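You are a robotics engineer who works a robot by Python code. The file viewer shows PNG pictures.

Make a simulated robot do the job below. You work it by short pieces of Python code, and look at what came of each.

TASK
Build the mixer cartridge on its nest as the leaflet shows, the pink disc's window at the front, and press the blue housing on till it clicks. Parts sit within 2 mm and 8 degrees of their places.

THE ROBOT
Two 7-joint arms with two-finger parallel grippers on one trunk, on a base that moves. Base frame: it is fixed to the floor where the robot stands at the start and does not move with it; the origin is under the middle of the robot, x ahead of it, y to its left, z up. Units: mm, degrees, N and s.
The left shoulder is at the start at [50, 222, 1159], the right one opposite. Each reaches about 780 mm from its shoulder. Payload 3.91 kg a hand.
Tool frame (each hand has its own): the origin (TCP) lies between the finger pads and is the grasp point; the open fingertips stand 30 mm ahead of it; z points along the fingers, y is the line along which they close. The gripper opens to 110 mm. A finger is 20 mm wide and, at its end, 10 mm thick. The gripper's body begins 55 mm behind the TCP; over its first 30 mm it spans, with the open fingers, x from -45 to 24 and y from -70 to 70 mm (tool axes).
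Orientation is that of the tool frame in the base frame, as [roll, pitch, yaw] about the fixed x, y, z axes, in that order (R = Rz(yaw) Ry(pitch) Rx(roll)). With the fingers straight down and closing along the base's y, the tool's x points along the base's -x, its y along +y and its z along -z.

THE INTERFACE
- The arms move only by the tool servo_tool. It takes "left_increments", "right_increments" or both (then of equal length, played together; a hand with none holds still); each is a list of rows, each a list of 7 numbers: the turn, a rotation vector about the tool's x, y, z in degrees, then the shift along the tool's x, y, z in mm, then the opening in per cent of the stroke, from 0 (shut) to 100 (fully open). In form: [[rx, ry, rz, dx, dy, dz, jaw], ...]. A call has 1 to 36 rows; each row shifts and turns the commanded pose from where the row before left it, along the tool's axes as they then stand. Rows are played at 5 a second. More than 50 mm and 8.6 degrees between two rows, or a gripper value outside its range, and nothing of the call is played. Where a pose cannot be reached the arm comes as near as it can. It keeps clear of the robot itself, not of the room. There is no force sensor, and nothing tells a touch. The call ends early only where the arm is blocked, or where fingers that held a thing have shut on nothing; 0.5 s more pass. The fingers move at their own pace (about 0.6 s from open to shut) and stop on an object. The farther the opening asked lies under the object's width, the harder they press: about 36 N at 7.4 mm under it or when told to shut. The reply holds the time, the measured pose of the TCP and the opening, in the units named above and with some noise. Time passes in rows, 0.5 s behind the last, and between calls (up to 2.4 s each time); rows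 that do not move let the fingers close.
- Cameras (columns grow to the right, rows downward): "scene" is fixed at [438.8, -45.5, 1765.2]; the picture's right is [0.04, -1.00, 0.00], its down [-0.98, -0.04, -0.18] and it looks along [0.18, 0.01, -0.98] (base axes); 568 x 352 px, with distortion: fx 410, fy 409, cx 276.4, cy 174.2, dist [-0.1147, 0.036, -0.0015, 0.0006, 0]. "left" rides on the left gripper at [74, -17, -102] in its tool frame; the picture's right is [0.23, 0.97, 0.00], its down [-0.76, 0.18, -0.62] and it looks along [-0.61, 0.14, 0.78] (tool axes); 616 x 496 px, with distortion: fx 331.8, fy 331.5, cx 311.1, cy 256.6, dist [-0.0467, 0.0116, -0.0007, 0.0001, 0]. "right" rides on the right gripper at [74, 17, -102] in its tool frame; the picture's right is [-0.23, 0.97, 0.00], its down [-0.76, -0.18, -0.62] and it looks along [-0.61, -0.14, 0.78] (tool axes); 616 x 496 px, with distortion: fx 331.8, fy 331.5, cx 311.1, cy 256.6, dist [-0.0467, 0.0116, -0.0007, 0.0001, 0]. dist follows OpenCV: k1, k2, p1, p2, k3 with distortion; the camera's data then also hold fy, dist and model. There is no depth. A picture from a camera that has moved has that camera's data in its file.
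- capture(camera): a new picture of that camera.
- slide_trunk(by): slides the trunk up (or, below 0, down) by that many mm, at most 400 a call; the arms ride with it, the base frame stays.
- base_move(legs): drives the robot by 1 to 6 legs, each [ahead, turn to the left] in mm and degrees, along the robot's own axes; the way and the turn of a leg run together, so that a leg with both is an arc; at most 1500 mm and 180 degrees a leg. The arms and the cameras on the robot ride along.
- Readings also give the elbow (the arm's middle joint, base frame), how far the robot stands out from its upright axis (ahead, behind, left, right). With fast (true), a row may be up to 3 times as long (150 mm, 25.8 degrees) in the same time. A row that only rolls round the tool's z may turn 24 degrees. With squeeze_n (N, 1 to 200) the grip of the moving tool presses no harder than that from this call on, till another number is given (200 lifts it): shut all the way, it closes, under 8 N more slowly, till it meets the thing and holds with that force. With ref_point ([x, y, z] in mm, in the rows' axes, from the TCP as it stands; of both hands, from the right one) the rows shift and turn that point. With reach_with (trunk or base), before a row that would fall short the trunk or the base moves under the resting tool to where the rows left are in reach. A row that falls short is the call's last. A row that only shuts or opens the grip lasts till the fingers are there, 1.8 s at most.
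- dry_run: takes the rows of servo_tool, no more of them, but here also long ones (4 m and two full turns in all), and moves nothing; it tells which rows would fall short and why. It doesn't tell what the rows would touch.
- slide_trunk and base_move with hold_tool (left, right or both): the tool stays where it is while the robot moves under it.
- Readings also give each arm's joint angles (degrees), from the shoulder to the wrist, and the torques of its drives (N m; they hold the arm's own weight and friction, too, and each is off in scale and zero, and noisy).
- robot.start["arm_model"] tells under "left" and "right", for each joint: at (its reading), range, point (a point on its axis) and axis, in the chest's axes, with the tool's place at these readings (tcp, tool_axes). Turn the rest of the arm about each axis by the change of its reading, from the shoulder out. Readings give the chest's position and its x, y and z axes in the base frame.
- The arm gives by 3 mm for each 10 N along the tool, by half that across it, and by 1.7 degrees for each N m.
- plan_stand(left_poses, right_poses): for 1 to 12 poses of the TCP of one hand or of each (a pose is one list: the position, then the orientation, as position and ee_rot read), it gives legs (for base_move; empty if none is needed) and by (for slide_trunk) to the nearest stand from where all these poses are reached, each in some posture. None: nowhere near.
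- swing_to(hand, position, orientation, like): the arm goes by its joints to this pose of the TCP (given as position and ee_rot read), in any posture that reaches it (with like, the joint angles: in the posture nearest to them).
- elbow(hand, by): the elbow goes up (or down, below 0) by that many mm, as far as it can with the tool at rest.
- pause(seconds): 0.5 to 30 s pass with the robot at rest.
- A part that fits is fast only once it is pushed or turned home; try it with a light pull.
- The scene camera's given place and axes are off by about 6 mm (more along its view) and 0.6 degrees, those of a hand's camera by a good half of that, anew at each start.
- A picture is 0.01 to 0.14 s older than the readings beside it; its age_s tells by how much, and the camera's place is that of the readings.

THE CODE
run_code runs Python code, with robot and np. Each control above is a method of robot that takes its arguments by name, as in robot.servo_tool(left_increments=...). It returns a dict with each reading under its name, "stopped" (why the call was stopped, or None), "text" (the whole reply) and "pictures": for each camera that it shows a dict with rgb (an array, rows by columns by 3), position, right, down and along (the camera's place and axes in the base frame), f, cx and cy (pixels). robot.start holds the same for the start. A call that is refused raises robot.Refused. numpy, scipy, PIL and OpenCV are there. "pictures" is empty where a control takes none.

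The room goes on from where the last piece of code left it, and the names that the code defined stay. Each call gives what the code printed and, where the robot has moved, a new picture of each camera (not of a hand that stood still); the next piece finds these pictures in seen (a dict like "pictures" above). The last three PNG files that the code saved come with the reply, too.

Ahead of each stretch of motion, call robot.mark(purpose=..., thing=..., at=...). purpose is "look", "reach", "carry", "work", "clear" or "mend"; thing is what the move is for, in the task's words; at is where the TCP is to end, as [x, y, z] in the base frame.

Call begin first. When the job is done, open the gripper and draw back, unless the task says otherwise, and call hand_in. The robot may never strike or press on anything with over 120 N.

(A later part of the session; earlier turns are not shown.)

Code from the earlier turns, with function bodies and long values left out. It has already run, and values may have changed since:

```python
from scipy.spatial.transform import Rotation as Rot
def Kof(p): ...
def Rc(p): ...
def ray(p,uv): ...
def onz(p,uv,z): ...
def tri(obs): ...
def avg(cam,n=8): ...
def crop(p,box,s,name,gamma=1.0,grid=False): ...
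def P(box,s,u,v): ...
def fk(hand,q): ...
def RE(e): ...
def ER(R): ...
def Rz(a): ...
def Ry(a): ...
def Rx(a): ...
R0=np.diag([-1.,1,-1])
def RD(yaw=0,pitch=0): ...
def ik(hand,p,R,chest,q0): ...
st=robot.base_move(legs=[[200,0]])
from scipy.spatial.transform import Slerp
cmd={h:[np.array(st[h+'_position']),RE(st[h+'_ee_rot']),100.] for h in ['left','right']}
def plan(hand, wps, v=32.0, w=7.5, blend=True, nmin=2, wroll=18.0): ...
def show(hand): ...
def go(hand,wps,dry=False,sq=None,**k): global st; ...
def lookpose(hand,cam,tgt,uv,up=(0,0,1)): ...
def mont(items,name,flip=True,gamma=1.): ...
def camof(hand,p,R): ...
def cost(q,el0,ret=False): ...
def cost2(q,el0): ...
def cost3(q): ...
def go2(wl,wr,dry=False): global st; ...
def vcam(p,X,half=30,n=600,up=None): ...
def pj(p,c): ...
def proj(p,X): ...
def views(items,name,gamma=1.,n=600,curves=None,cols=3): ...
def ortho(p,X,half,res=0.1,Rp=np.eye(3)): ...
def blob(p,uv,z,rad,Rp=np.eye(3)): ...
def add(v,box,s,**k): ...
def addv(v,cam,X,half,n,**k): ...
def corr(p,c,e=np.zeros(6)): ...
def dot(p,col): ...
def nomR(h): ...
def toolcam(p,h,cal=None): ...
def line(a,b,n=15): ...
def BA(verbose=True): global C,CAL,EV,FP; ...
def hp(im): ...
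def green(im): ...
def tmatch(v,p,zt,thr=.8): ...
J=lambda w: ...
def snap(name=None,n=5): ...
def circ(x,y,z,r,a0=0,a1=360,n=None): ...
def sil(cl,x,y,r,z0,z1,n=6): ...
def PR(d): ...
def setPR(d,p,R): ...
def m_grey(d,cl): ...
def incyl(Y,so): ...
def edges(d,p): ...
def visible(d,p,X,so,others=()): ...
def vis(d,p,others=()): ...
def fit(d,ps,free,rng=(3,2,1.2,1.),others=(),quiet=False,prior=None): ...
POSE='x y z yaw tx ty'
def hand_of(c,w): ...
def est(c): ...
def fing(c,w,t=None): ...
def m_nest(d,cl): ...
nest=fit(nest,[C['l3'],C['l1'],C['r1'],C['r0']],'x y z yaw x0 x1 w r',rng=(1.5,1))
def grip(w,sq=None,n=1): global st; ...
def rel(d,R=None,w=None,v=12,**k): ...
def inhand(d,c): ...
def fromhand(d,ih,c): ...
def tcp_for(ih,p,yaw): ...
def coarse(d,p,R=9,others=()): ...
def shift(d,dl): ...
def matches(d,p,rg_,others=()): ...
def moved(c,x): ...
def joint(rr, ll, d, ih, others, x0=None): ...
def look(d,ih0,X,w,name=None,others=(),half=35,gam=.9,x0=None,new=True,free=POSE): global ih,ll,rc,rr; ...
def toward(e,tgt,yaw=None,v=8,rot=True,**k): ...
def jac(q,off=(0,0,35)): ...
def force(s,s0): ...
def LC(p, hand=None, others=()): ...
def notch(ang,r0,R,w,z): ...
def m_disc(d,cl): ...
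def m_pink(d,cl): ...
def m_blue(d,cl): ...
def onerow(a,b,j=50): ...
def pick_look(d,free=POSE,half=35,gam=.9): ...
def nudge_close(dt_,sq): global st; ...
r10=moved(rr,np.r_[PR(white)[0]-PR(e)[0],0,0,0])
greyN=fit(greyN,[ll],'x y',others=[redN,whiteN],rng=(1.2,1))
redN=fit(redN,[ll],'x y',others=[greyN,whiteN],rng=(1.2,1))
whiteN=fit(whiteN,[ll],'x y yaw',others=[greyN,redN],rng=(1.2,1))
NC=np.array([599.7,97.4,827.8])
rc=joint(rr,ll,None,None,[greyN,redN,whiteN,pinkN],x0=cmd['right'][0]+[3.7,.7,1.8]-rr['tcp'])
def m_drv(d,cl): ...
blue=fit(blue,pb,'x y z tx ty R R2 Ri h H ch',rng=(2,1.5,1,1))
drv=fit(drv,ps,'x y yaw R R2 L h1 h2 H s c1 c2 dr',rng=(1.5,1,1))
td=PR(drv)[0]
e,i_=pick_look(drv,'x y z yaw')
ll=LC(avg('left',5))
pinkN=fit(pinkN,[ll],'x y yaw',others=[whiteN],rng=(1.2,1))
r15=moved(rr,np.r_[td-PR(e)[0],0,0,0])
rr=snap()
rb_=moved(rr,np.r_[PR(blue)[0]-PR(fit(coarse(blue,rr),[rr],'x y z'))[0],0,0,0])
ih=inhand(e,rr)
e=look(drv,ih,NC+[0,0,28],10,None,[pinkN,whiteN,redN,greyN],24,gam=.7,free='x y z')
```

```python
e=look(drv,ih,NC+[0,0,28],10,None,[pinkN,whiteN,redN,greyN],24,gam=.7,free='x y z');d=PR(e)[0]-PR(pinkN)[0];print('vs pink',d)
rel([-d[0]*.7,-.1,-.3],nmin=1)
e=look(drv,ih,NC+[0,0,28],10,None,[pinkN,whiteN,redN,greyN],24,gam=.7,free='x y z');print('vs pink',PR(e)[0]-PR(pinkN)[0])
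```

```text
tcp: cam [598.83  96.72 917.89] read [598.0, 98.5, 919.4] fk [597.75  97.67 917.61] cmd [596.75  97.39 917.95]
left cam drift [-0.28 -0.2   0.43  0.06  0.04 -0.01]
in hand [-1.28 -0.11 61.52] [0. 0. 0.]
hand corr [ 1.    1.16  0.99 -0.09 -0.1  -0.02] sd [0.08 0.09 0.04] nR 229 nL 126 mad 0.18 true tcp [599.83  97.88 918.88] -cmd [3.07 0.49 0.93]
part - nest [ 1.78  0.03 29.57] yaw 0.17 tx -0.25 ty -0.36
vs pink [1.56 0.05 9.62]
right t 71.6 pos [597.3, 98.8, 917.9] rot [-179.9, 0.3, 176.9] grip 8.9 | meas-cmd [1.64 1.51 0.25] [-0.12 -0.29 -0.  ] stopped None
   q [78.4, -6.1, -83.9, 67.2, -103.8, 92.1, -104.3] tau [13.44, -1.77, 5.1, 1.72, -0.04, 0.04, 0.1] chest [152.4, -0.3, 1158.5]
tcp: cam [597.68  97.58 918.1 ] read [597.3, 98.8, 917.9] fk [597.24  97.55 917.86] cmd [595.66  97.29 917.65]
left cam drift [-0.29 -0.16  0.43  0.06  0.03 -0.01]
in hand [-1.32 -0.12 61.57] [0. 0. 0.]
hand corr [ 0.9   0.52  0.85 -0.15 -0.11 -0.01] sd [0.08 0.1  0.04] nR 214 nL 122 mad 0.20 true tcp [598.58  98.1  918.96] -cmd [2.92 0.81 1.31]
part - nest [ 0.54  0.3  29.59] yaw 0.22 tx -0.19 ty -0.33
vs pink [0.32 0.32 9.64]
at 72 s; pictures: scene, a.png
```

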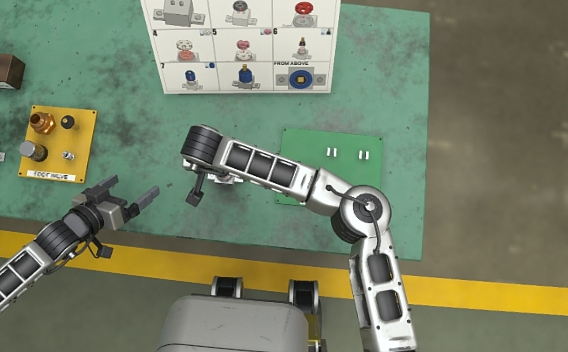

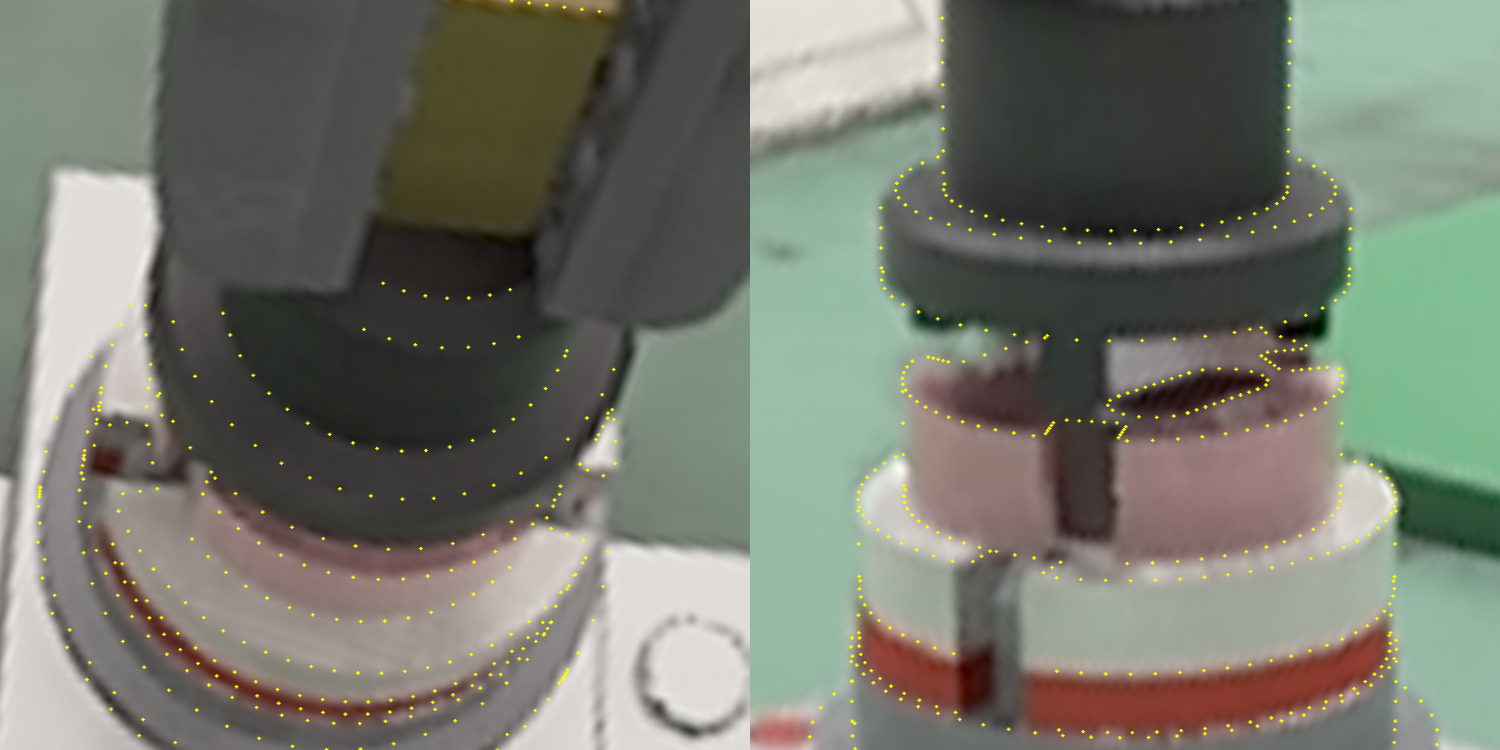

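```python
sfree=st;c=cmd['right']
go('right',[(c[0]+[-.4,-.2,-.6],c[1],0,.8),(c[0]+[-.4,-.2,-3.8],c[1],0,1.6)])
e=look(drv,ih,NC+[0,0,28],10,None,[pinkN,whiteN,redN,greyN],24,gam=.7,free='x y z');print('vs pink',PR(e)[0]-PR(pinkN)[0]);print('force on hand',force(st,sfree))
```

```text
right t 72.7 pos [597.6, 98.5, 915.6] rot [-179.9, 0.3, 176.9] grip 8.9 | meas-cmd [2.34 1.41 1.75] [-0.12 -0.29 -0.  ] stopped None
   q [78.0, -6.0, -84.2, 67.3, -104.0, 91.8, -104.3] tau [13.58, -2.65, 5.31, 1.42, -0.02, -0.03, 0.05] chest [152.5, -0.3, 1158.5]
tcp: cam [596.9   97.26 915.62] read [597.6, 98.5, 915.6] fk [596.5   96.97 913.7 ] cmd [595.26  97.09 913.85]
left cam drift [-0.3  -0.19  0.42  0.06  0.03 -0.01]
in hand [-1.16 -0.1  61.38] [0. 0. 0.]
hand corr [ 1.33  0.44 -0.43 -0.18 -0.05 -0.01] sd [0.08 0.1  0.04] nR 202 nL 132 mad 0.13 true tcp [598.23  97.7  915.18] -cmd [2.97 0.61 1.34]
part - nest [ 0.06 -0.15 26.01] yaw 0.17 tx -0.26 ty -0.35
vs pink [-0.16 -0.13  6.06]
force on hand [-0.41 -1.57  0.12]
at 73 s; pictures: scene, right, a.png
```

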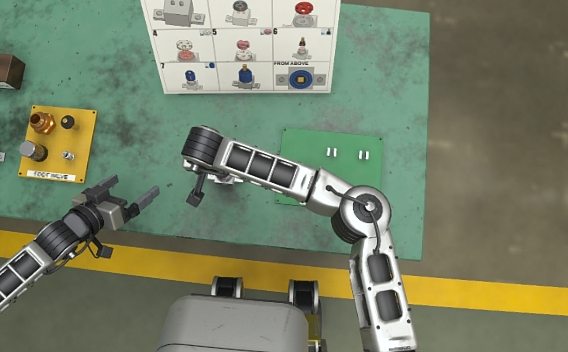

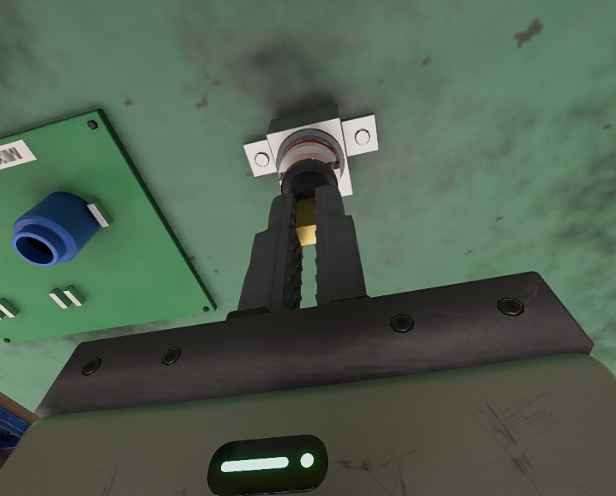

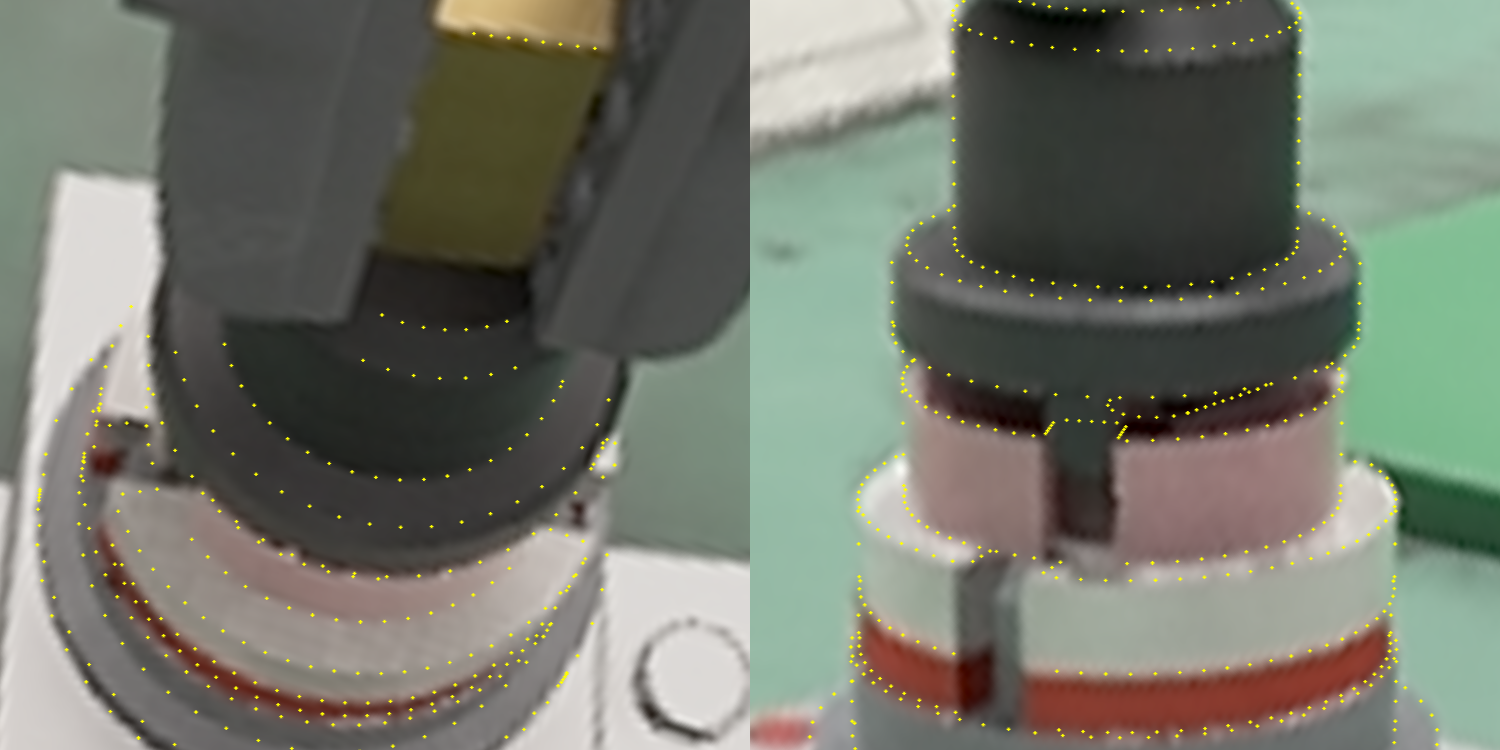

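```python
rel([0,.1,-3.8],v=2)
e=look(drv,ih,NC+[0,0,28],10,None,[pinkN,whiteN,redN,greyN],24,gam=.7,free='x y z');print('vs pink',PR(e)[0]-PR(pinkN)[0]);print('force on hand',force(st,sfree))
```

```text
right t 73.7 pos [596.5, 97.8, 911.8] rot [-179.9, 0.2, 176.9] grip 8.9 | meas-cmd [1.24 0.61 1.75] [-0.11 -0.19 -0.  ] stopped None
   q [77.7, -5.9, -84.4, 67.3, -104.1, 91.5, -104.4] tau [13.25, -2.66, 4.8, 0.9, -0.11, -0.05, 0.03] chest [152.1, -0.3, 1158.6]
tcp: cam [596.54  96.71 912.26] read [596.5, 97.8, 911.8] fk [595.83  96.51 910.68] cmd [595.26  97.19 910.05]
left cam drift [-0.47 -0.16  0.53  0.05  0.01 -0.01]
in hand [-1.27 -0.13 61.53] [0. 0. 0.]
hand corr [ 1.62 -0.3  -0.01 -0.04 -0.17 -0.  ] sd [0.08 0.09 0.04] nR 195 nL 128 mad 0.18 true tcp [598.17  96.42 912.25] -cmd [ 2.91 -0.77  2.21]
part - nest [ 0.2  -1.24 22.94] yaw 0.14 tx -0.05 ty -0.44
vs pink [-0.02 -1.22  2.99]
force on hand [-1.28 -2.    1.88]
at 74 s; pictures: scene, a.png
```

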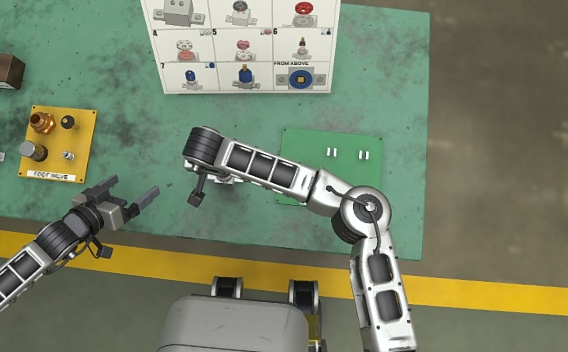

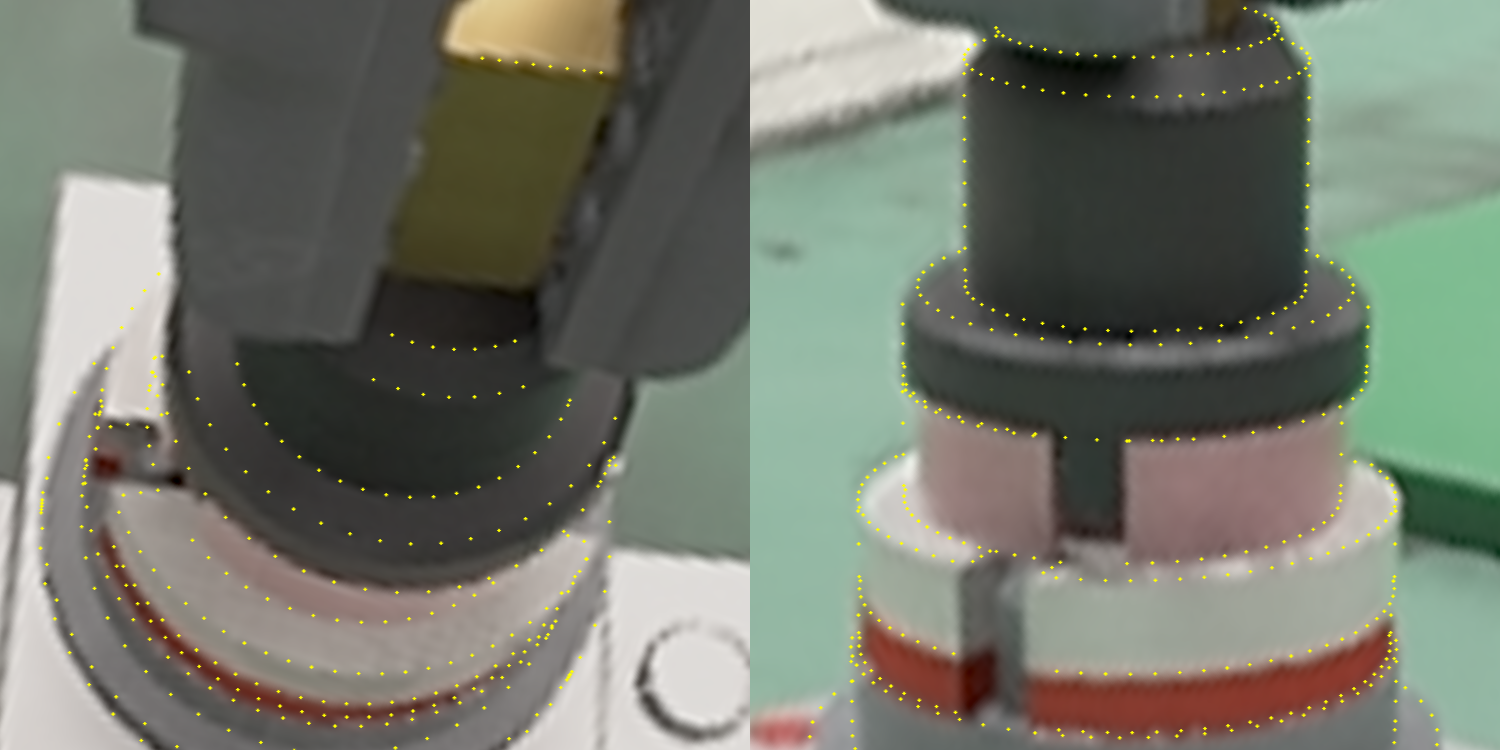

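```python
rel([-.1,.8,.45],nmin=1)
e=look(drv,ih,NC+[0,0,28],10,None,[whiteN,redN,greyN],24,gam=.7,free='x y z');print('force on hand',force(st,sfree))
w2=fit(whiteN,[ll],'x y',others=[pinkN,redN,e],rng=(1.2,1));p2=fit(pinkN,[ll],'x y',others=[whiteN,e],rng=(1.2,1))
```

```text
right t 74.4 pos [597.4, 99.0, 912.1] rot [-179.8, 0.2, 176.9] grip 8.9 | meas-cmd [2.24 1.01 1.6 ] [-0.21 -0.19 -0.  ] stopped None
   q [77.7, -6.1, -84.4, 67.1, -104.1, 91.5, -104.4] tau [13.32, -2.95, 4.48, 1.23, 0.0, -0.17, 0.1] chest [152.2, -0.5, 1158.6]
tcp: cam [597.29  97.95 910.81] read [597.4, 99.0, 912.1] fk [595.68  97.33 910.68] cmd [595.16  97.99 910.5 ]
left cam drift [-0.38 -0.26  0.47  0.06  0.02 -0.02]
in hand [-1.25 -0.13 61.47] [0. 0. 0.]
hand corr [ 1.03 -1.01  1.34 -0.   -0.2  -0.  ] sd [0.09 0.09 0.04] nR 181 nL 132 mad 0.18 true tcp [598.31  96.95 912.15] -cmd [ 3.15 -1.04  1.65]
part - nest [ 0.2  -0.8  22.88] yaw 0.18 tx -0.14 ty -0.32
force on hand [-0.77 -2.2   1.84]
x=598.90(0.06) y=97.77(0.08) | n [83] mad 0.10
x=599.01(0.09) y=97.54(0.10) | n [47] mad 0.08
at 74 s; pictures: scene, a.png
```

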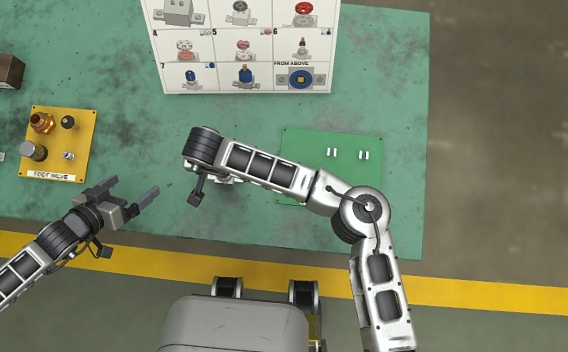

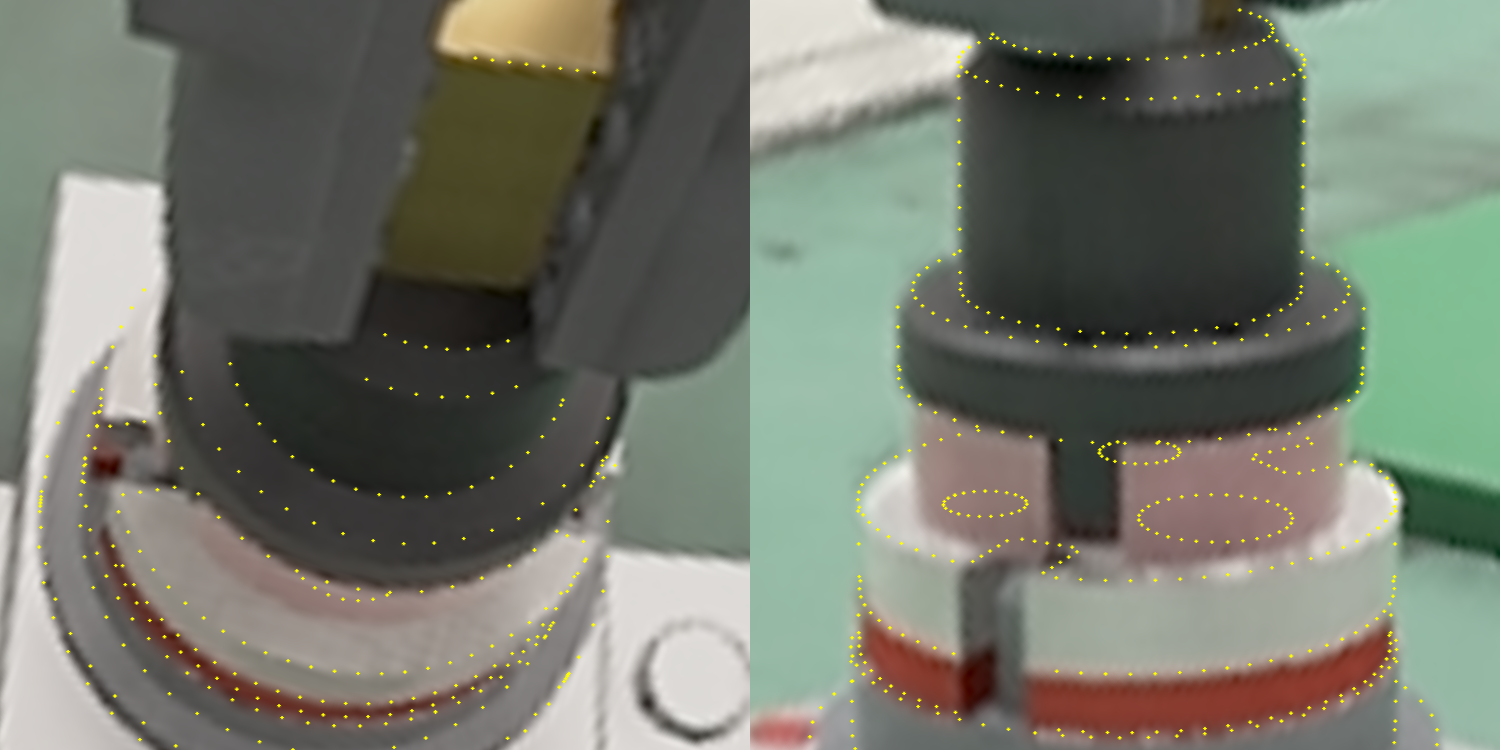

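```python
al=[nest,greyN,redN,whiteN,pinkN,e]
for nm,o in zip('nest grey red white pink drv'.split(),al):
    print(nm,end=' ');fit(o,[rc],'x y',others=[q for q in al if q is not o],rng=(1.5,1,1))
    print('    both',end=' ');fit(o,[rc,ll],'x y z',others=[q for q in al if q is not o],rng=(1.5,1,1))
```

```text
nest x=600.21(0.04) y=97.78(0.08) | n [32] mad 0.10
    both x=600.36(0.04) y=97.18(0.05) z=826.70(0.05) | n [41, 40] mad 0.10
grey x=599.79(0.03) y=97.35(0.03) | n [98] mad 0.12
    both x=599.73(0.03) y=97.29(0.03) z=827.72(0.04) | n [99, 123] mad 0.20
red x=601.46(0.55) y=95.79(0.67) | n [4] mad 0.11
    both x=599.90(0.07) y=96.93(0.11) z=837.18(0.07) | n [15, 34] mad 0.13
white x=599.60(0.03) y=97.00(0.04) | n [66] mad 0.10
    both x=599.69(0.03) y=96.91(0.04) z=841.30(0.04) | n [62, 73] mad 0.10
pink x=599.70(0.10) y=96.79(0.18) | n [16] mad 0.12
    both x=599.83(0.09) y=96.61(0.12) z=847.34(0.07) | n [16, 18] mad 0.06
drv x=599.91(0.03) y=96.60(0.04) | n [73] mad 0.09
    both x=599.88(0.03) y=96.56(0.04) z=850.67(0.04) | n [72, 133] mad 0.10
at 74 s; pictures: none, as the robot has not moved
```

```python
rel([0,.55,.1],nmin=1)
robot.mark(purpose='clear',thing='black driver with brass stem',at=[598,97,945])
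grip(30)
rr=snap();hand_of(rr,30);ll=LC(avg('left',5))
drvN=dict(e);drvN.update(tx=0,ty=0)
rc=joint(rr,ll,None,None,[nest,greyN,redN,whiteN,pinkN,drvN],x0=rc['tcp']+[0,.4,0]-rr['tcp'])
al=[nest,greyN,redN,whiteN,pinkN,drvN];res=[]
for nm,o in zip('nest grey red white pink drv'.split(),al):
    print(nm,end=' ');res.append(fit(o,[rc,ll],'x y z'+(' yaw' if nm=='drv' else ''),others=[q for q in al if q is not o],rng=(1.5,1,1)))
_,greyN,redN,whiteN,pinkN,drvN=res
views([(p,NC+[0,0,36],42,[vis(drvN,p)]) for p in (rc,ll)],'a.png',.7,750)
```

```text
right t 74.9 pos [597.4, 99.1, 912.1] rot [-179.8, 0.2, 176.9] grip 8.9 | meas-cmd [2.24 0.56 1.5 ] [-0.21 -0.19 -0.  ] stopped None
   q [77.8, -6.1, -84.5, 67.0, -104.1, 91.5, -104.4] tau [12.75, -2.72, 4.6, 1.35, -0.02, -0.22, 0.09] chest [152.2, -0.4, 1158.5]
right t 75.5 pos [595.5, 98.7, 911.5] rot [-179.7, 0.2, 176.9] grip 30.2 | meas-cmd [0.34 0.16 0.9 ] [-0.31 -0.18 -0.  ] stopped None
   q [77.7, -6.3, -84.6, 66.8, -104.1, 91.4, -104.4] tau [13.45, -1.96, 5.16, 1.76, -0.03, -0.04, 0.1] chest [152.4, -0.3, 1158.5]
tcp: cam [597.81  97.4  911.74] read [595.5, 98.7, 911.5] fk [596.02  98.07 909.51] cmd [595.16  98.54 910.6 ]
left cam drift [-0.31 -0.19  0.44  0.06  0.04 -0.01]
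hand corr [ 0.25  0.34 -0.14  0.41 -0.16  0.02] sd [0.12 0.06 0.16] nR 365 nL 0 mad 0.17 true tcp [598.05  97.74 911.61] -cmd [ 2.89 -0.8   1.01]
nest x=600.47(0.04) y=97.14(0.06) z=826.66(0.05) | n [33, 41] mad 0.10
grey x=599.78(0.04) y=97.24(0.03) z=827.60(0.04) | n [87, 122] mad 0.19
red x=597.28(0.12) y=100.32(0.14) z=838.80(0.08) | n [28, 73] mad 0.27
white x=599.76(0.04) y=96.92(0.05) z=841.20(0.04) | n [49, 72] mad 0.11
pink x=600.56(0.99) y=95.92(1.20) z=846.91(0.49) | n [0, 28] mad 0.06
drv x=599.99(0.03) y=96.62(0.02) z=850.54(0.03) yaw=-3.52(0.50) | n [171, 150] mad 0.13
at 76 s; pictures: scene, right, a.png
```

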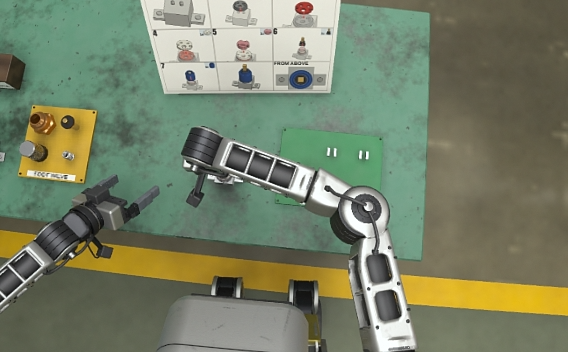

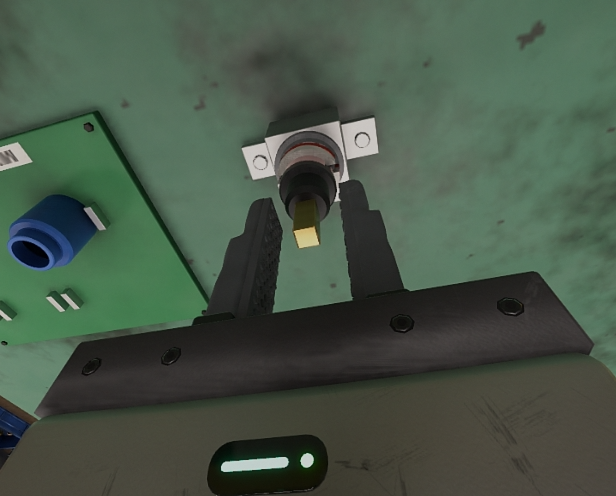

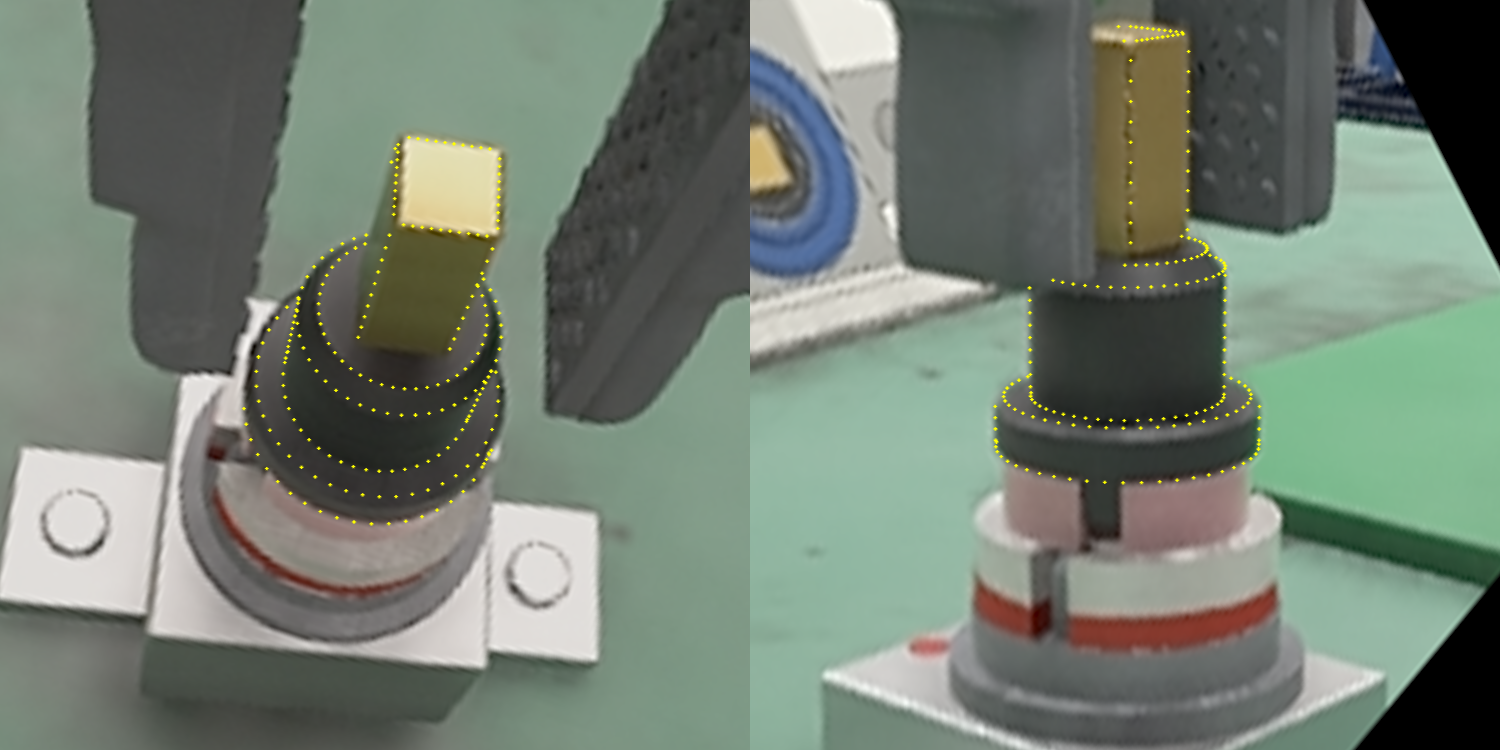

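```python
redN.update(x=599.8,y=97.1,z=837.4);pinkN.update(x=599.9,y=96.7,z=847.4);NC=PR(greyN)[0];nest2=res[0]
blue.update(tx=0,ty=0);blue=fit(blue,[C['r2'],C['l1'],C['r0'],r15,rb_,r10],'x y z R R2 Ri h H ch',rng=(1.2,1))
tb=PR(blue)[0];Rg=RD(-3.1);pg=tb-Rg@[-1.2,0,blue['h']+33.2];pre=pg+[0,0,15]
c=cmd['right'];OFF=np.array([2.6,-.2,1.6])
robot.mark(purpose='reach',thing='blue housing',at=pg.round().tolist())
wp=[(c[0]+[0,0,32],c[1],J(34),18),(c[0]+[0,-6,40],c[1],J(38),16),(c[0]+[0,-50,40],Rg,J(44)),(pre-OFF+[0,12,22],Rg,J(46)),(pre-OFF,Rg,J(46),16)]
go('right',wp)
rr=snap('r17');hand_of(rr,46);e,i_=pick_look(blue,'x y z');ll=LC(avg('left',5));l_drv=ll
d2=fit(drvN,[ll],'x y',others=[pinkN],rng=(1.2,1))
views([(rr,tb+[0,0,25],38,[vis(e,rr)]),(ll,NC+[0,0,36],42,[vis(drvN,ll)])],'a.png',.7,750)
```

```text
x=596.46(0.02) y=-92.63(0.01) z=805.85(0.06) R=20.48(0.01) R2=14.57(0.02) Ri=11.49(0.01) h=34.38(0.06) H=44.31(0.06) ch=1.50(0.02) | n [225, 233, 216, 224, 223, 109] mad 0.18
right t 78.2 pos [590.8, -91.1, 886.0] rot [-179.9, 0.0, 176.8] grip 45.0 | meas-cmd [-1.86  1.26 -0.84] [-0.1   0.01 -0.1 ] stopped None
   q [73.0, 29.2, -83.5, 97.2, -104.9, 90.0, -109.6] tau [12.66, -1.25, 5.55, 1.36, -0.08, -0.04, 0.08] chest [152.9, 0.8, 1159.0]
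tcp: cam [591.98 -91.61 885.96] read [590.8, -91.1, 886.0] fk [590.74 -91.48 886.92] cmd [592.66 -92.36 886.84]
x=596.32(0.07) y=-92.37(0.03) z=804.91(0.13) | n [222] mad 0.11
in tool [-4.43 -0.45 81.05] [ 0.05 -0.04  3.14]
left cam drift [-0.26 -0.15  0.35  0.06  0.03 -0.01]
x=599.87(0.06) y=96.84(0.08) | n [206] mad 0.11
at 78 s; pictures: scene, right, a.png
```

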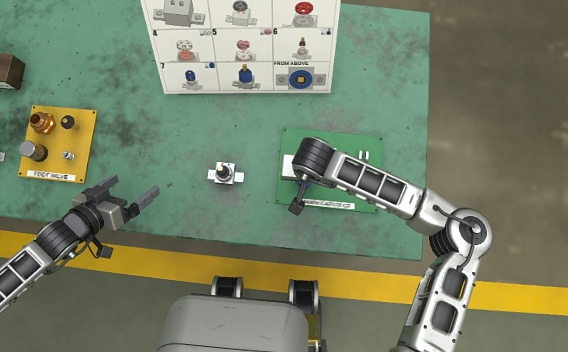

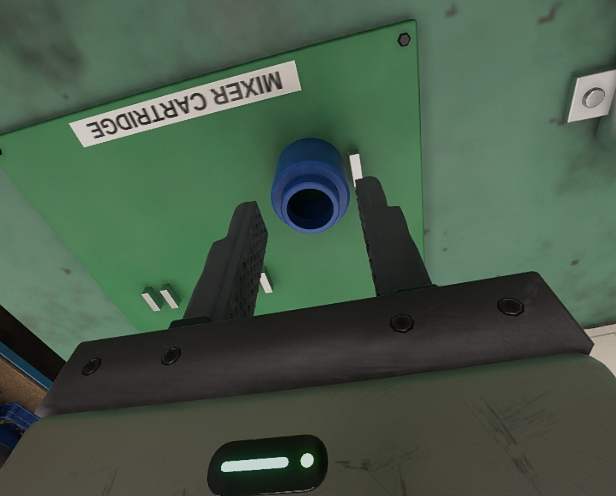

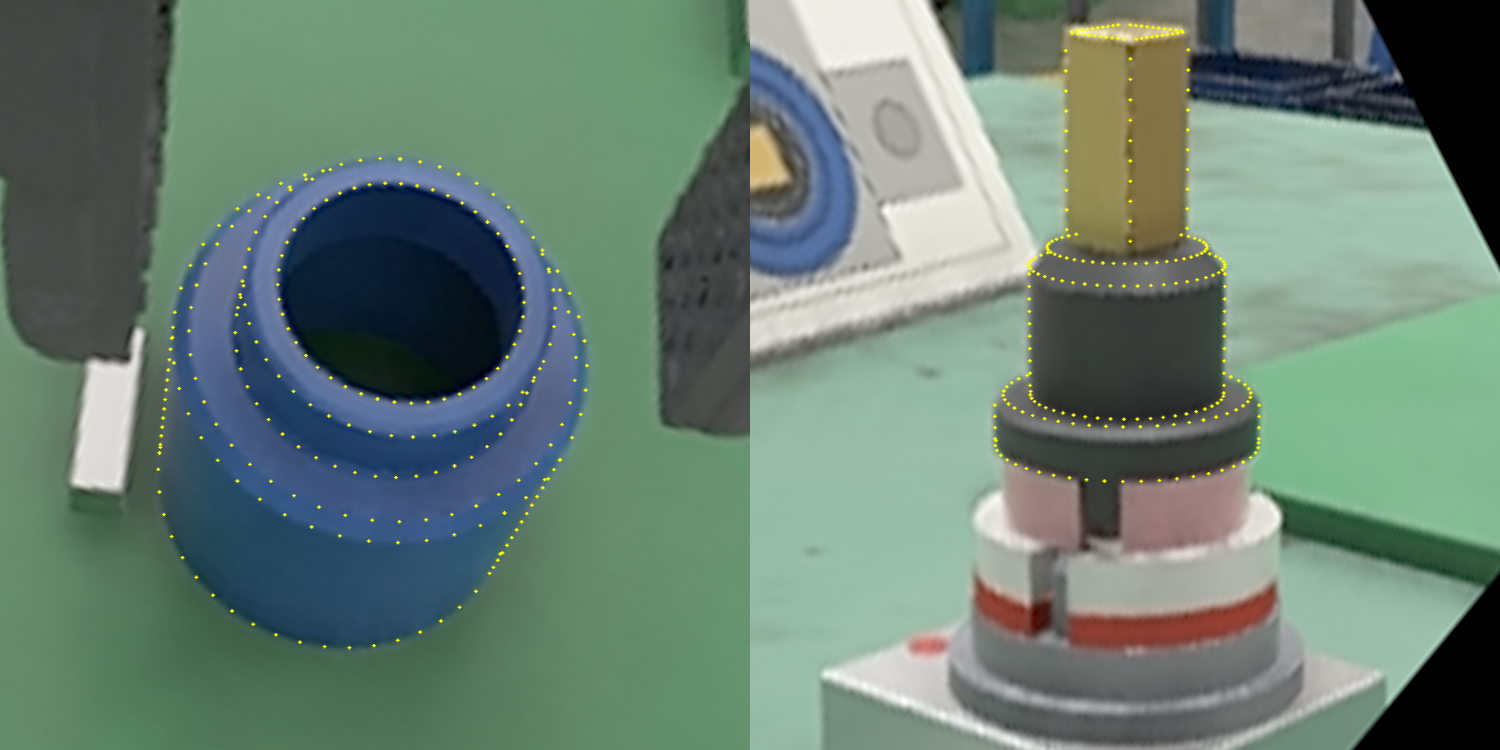

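```python
rel([2.1,-.3,-14.2],w=42,v=7)
rr=snap();hand_of(rr,42);e,i_=pick_look(blue,'x y z')
```

```text
right t 79.1 pos [595.2, -92.0, 873.9] rot [-179.9, -0.1, 176.9] grip 42.1 | meas-cmd [0.44 0.66 1.26] [-0.09  0.11  0.  ] stopped None
   q [71.9, 28.6, -84.3, 95.3, -106.0, 88.5, -110.7] tau [12.86, -0.58, 5.75, 1.84, -0.02, -0.03, 0.07] chest [152.8, 0.7, 1159.0]
tcp: cam [596.35 -92.83 873.58] read [595.2, -92.0, 873.9] fk [594.52 -91.37 873.15] cmd [594.76 -92.66 872.64]
x=596.60(0.06) y=-93.40(0.02) z=806.52(0.11) | n [225] mad 0.09
in tool [-0.25 -0.36 67.07] [0.17 0.02 2.99]
at 79 s; pictures: scene, right
```

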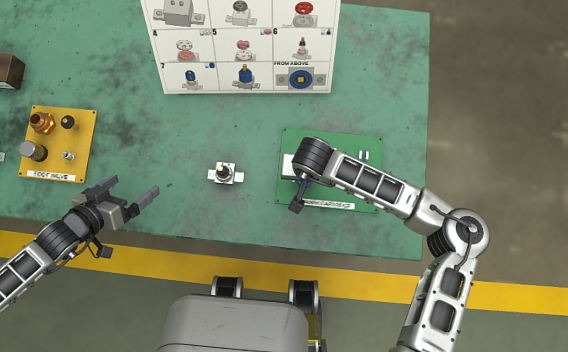

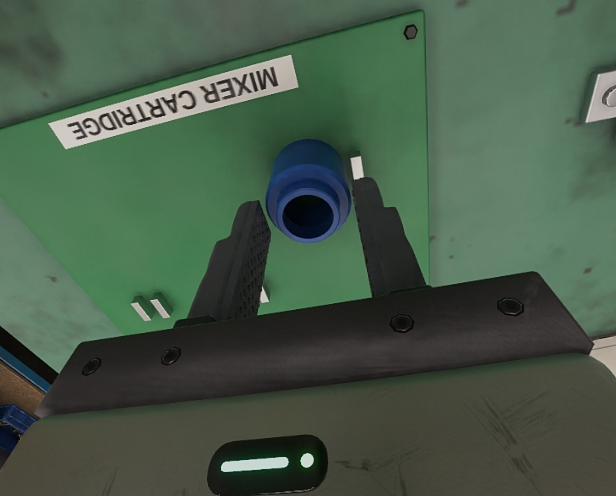

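```python
grip(0,35)
rr=snap();hand_of(rr,29);e=fit(e,[rr],'x y z tx ty');ih=inhand(e,rr);print(ih[0],ER(R0@ih[1]))
if 26<st['right_grip_width']<30.5 and np.abs(ER(R0@ih[1])[:2]).max()<2:
    ih=(ih[0],ih[1]@Rz(-ER(R0@ih[1])[2]))
    HC=np.array([599.8,97.0,NC[2]])
    p,R=tcp_for((ih[0],R0),[HC[0],HC[1],908],-3.1);print(p,ER(R))
    OFF=np.array([2.0,.3,.8]);c=cmd['right']
    robot.mark(purpose='carry',thing='blue housing',at=[600,97,899])
    wp=[(c[0]+[0,0,14],c[1],0,12),(c[0]+[0,12,60],R,0,28),(p-OFF+[0,-80,10],R,0),(p-OFF+[0,-6,10],R,0,25),(p-OFF,R,0,10)]
    go('right',wp,dry=True);go('right',wp)
    e=look(blue,ih,NC+[0,0,70],29,'r18',[drvN,pinkN,whiteN,greyN,nest],65,gam=.7,free='x y z tx ty')
```

```text
right t 80.1 pos [595.0, -92.1, 873.9] rot [179.8, 0.0, 176.8] grip 27.2 | meas-cmd [0.24 0.56 1.26] [ 0.2  -0.01 -0.1 ] stopped None
   q [71.9, 28.8, -84.1, 95.4, -105.9, 88.3, -110.8] tau [12.37, -0.9, 5.23, 1.51, -0.03, 0.01, 0.08] chest [152.7, 0.7, 1159.1]
tcp: cam [596.49 -92.4  873.11] read [595.0, -92.1, 873.9] fk [595.03 -91.46 874.29] cmd [594.76 -92.66 872.64]
x=597.53(0.08) y=-92.14(0.07) z=805.40(0.13) tx=0.57(0.10) ty=0.37(0.08) | n [154] mad 0.08
[-1.13  0.04 67.71] [0.33 0.29 3.21]
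[598.67  97.02 975.71] [180.    0.  176.9]
12 every row is in reach
right t 82.9 pos [596.6, 100.3, 974.7] rot [179.7, -0.1, 176.9] grip 27.2 | meas-cmd [-0.07  3.58 -0.21] [ 0.3   0.08 -0.  ] stopped None
   q [84.6, -6.0, -81.0, 68.2, -98.5, 96.5, -103.5] tau [13.53, -1.77, 5.27, 1.08, -0.04, -0.03, 0.06] chest [152.8, 0.7, 1159.0]
tcp: cam [597.71  97.65 975.29] read [596.6, 100.3, 974.7] fk [597.12  98.93 975.78] cmd [596.67  96.72 974.91]
left cam drift [-0.33 -0.26  0.46  0.07  0.03 -0.01]
in hand [-1.26 -0.05 67.72] [ 0.19  0.14 -0.  ]
hand corr [ 1.32  0.31  0.53 -0.02  0.09 -0.  ] sd [0.12 0.13 0.06] nR 264 nL 41 mad 0.18 true tcp [599.02  97.96 975.82] -cmd [2.35 1.24 0.91]
part - nest [ 0.28  0.85 80.5 ] yaw 0.21 tx 0.40 ty 0.32
at 83 s; pictures: scene, right, a.png
```

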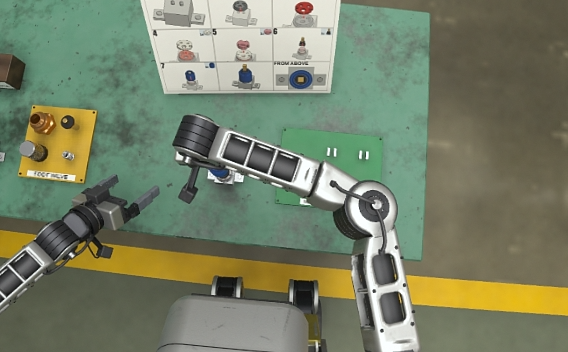

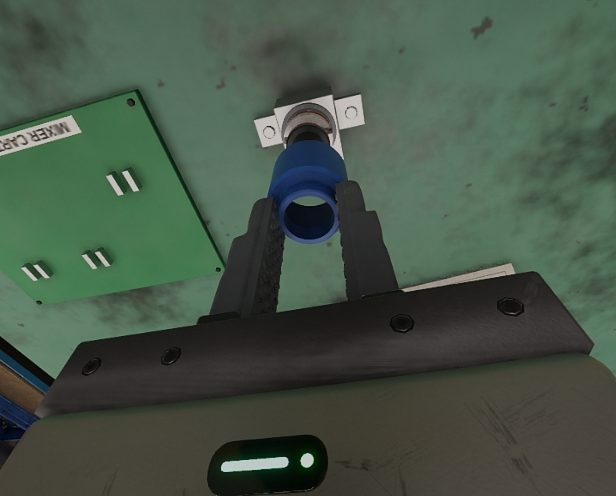

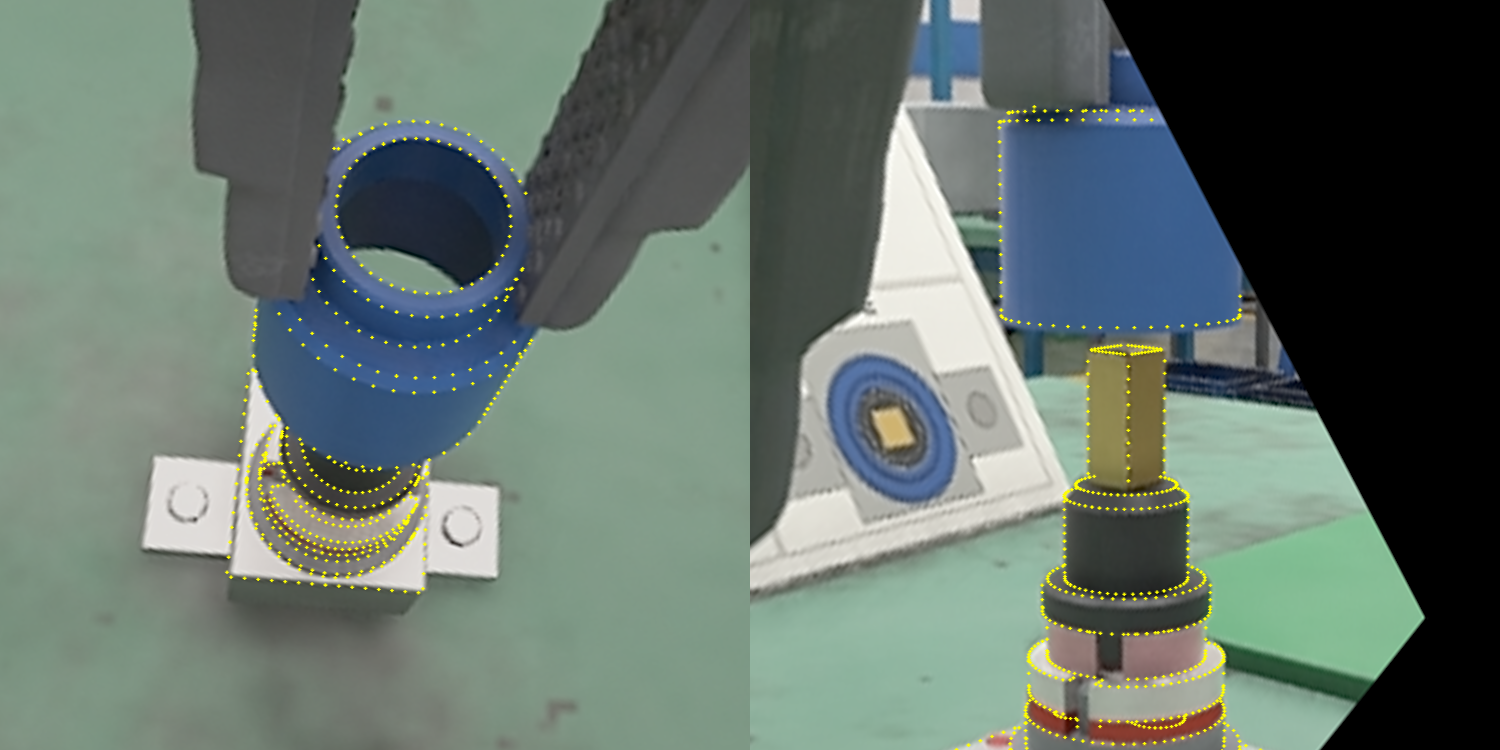

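```python
Q=Rot.from_rotvec(np.radians([-.3,-.2,0])).as_matrix();t=PR(e)[0]
d=np.array([599.5,97.3,851.5])-Q@(t-rc['tcp'])-rc['tcp'];c=cmd['right']
go('right',[(c[0]+d*[1,1,.55],Q@c[1],0,14),(c[0]+d,Q@c[1],0,7)])
e=look(blue,ih,NC+[0,0,30],29,None,[whiteN,greyN,nest2],45,gam=.7,free='x y z tx ty')
```

```text
right t 84.8 pos [595.5, 97.6, 919.3] rot [-179.7, 0.0, 176.9] grip 27.2 | meas-cmd [-0.38  1.32  0.99] [ 0.    0.22 -0.  ] stopped None
   q [78.7, -6.0, -84.2, 67.3, -103.1, 92.3, -104.3] tau [13.79, -1.67, 5.29, 1.36, -0.05, -0.04, 0.08] chest [152.9, 0.7, 1159.3]
tcp: cam [597.97  97.35 918.94] read [595.5, 97.6, 919.3] fk [596.52  97.29 919.31] cmd [595.88  96.28 918.31]
left cam drift [-0.26 -0.23  0.41  0.06  0.04 -0.02]
in hand [-1.24 -0.06 67.78] [ 0.2   0.22 -0.  ]
hand corr [ 0.22 -0.95  0.13 -0.04 -0.04  0.01] sd [0.08 0.1  0.04] nR 105 nL 147 mad 0.19 true tcp [598.19  96.4  919.07] -cmd [2.31 0.12 0.76]
part - nest [-0.37 -1.35 23.69] yaw 0.15 tx -0.11 ty 0.22
at 85 s; pictures: scene, right, a.png
```

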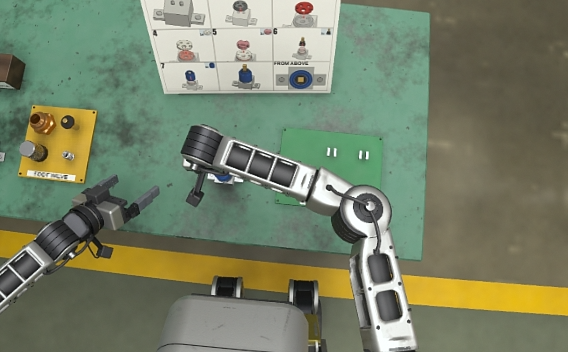

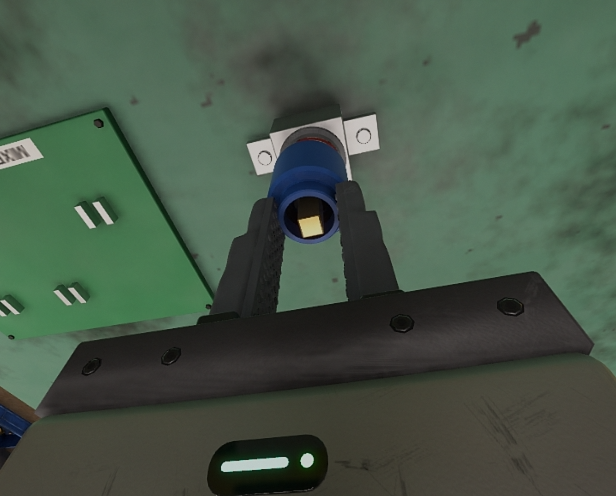

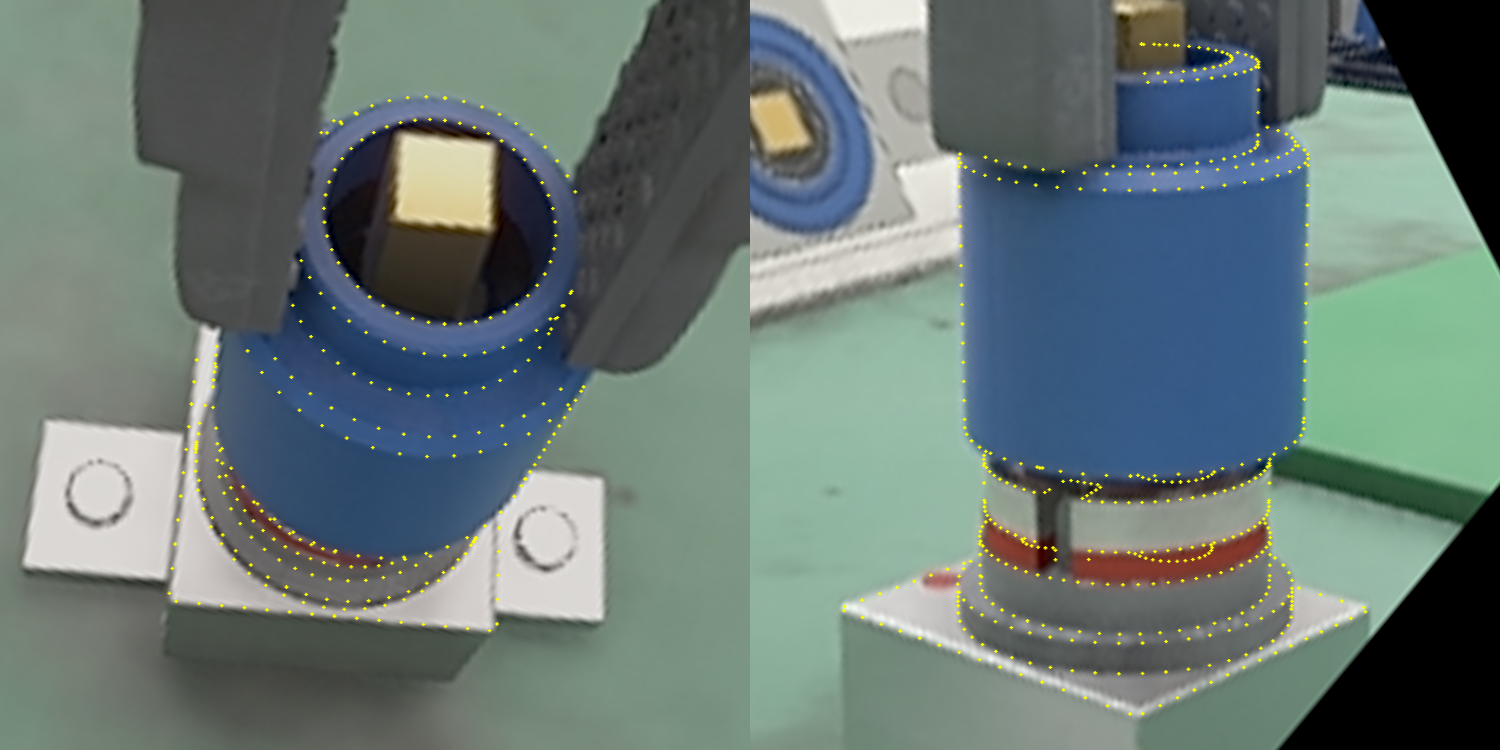

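```python
rel([.1,.9,-2.5],v=2)
e=look(blue,ih,NC+[0,0,24],29,None,[whiteN,greyN,nest2],40,gam=.7,free='x y z tx ty')
```

```text
right t 85.7 pos [596.5, 97.2, 916.8] rot [-179.7, 0.0, 176.9] grip 27.2 | meas-cmd [0.52 0.02 0.99] [ 0.    0.22 -0.  ] stopped None
   q [78.6, -6.1, -84.3, 66.9, -103.1, 92.1, -104.5] tau [13.92, -2.47, 5.17, 1.35, -0.01, 0.01, 0.05] chest [152.8, 0.7, 1159.3]
tcp: cam [599.01  96.99 917.49] read [596.5, 97.2, 916.8] fk [597.28  97.42 917.8 ] cmd [595.98  97.18 915.81]
left cam drift [-0.28 -0.22  0.42  0.06  0.03 -0.01]
in hand [-1.22 -0.05 67.77] [0.21 0.24 0.  ]
hand corr [ 0.31 -0.64  0.46 -0.03 -0.07 -0.01] sd [0.08 0.09 0.04] nR 124 nL 147 mad 0.18 true tcp [599.32  96.35 917.95] -cmd [ 3.35 -0.83  2.14]
part - nest [ 0.82 -1.41 22.58] yaw 0.12 tx -0.11 ty 0.18
at 86 s; pictures: scene, a.png
```

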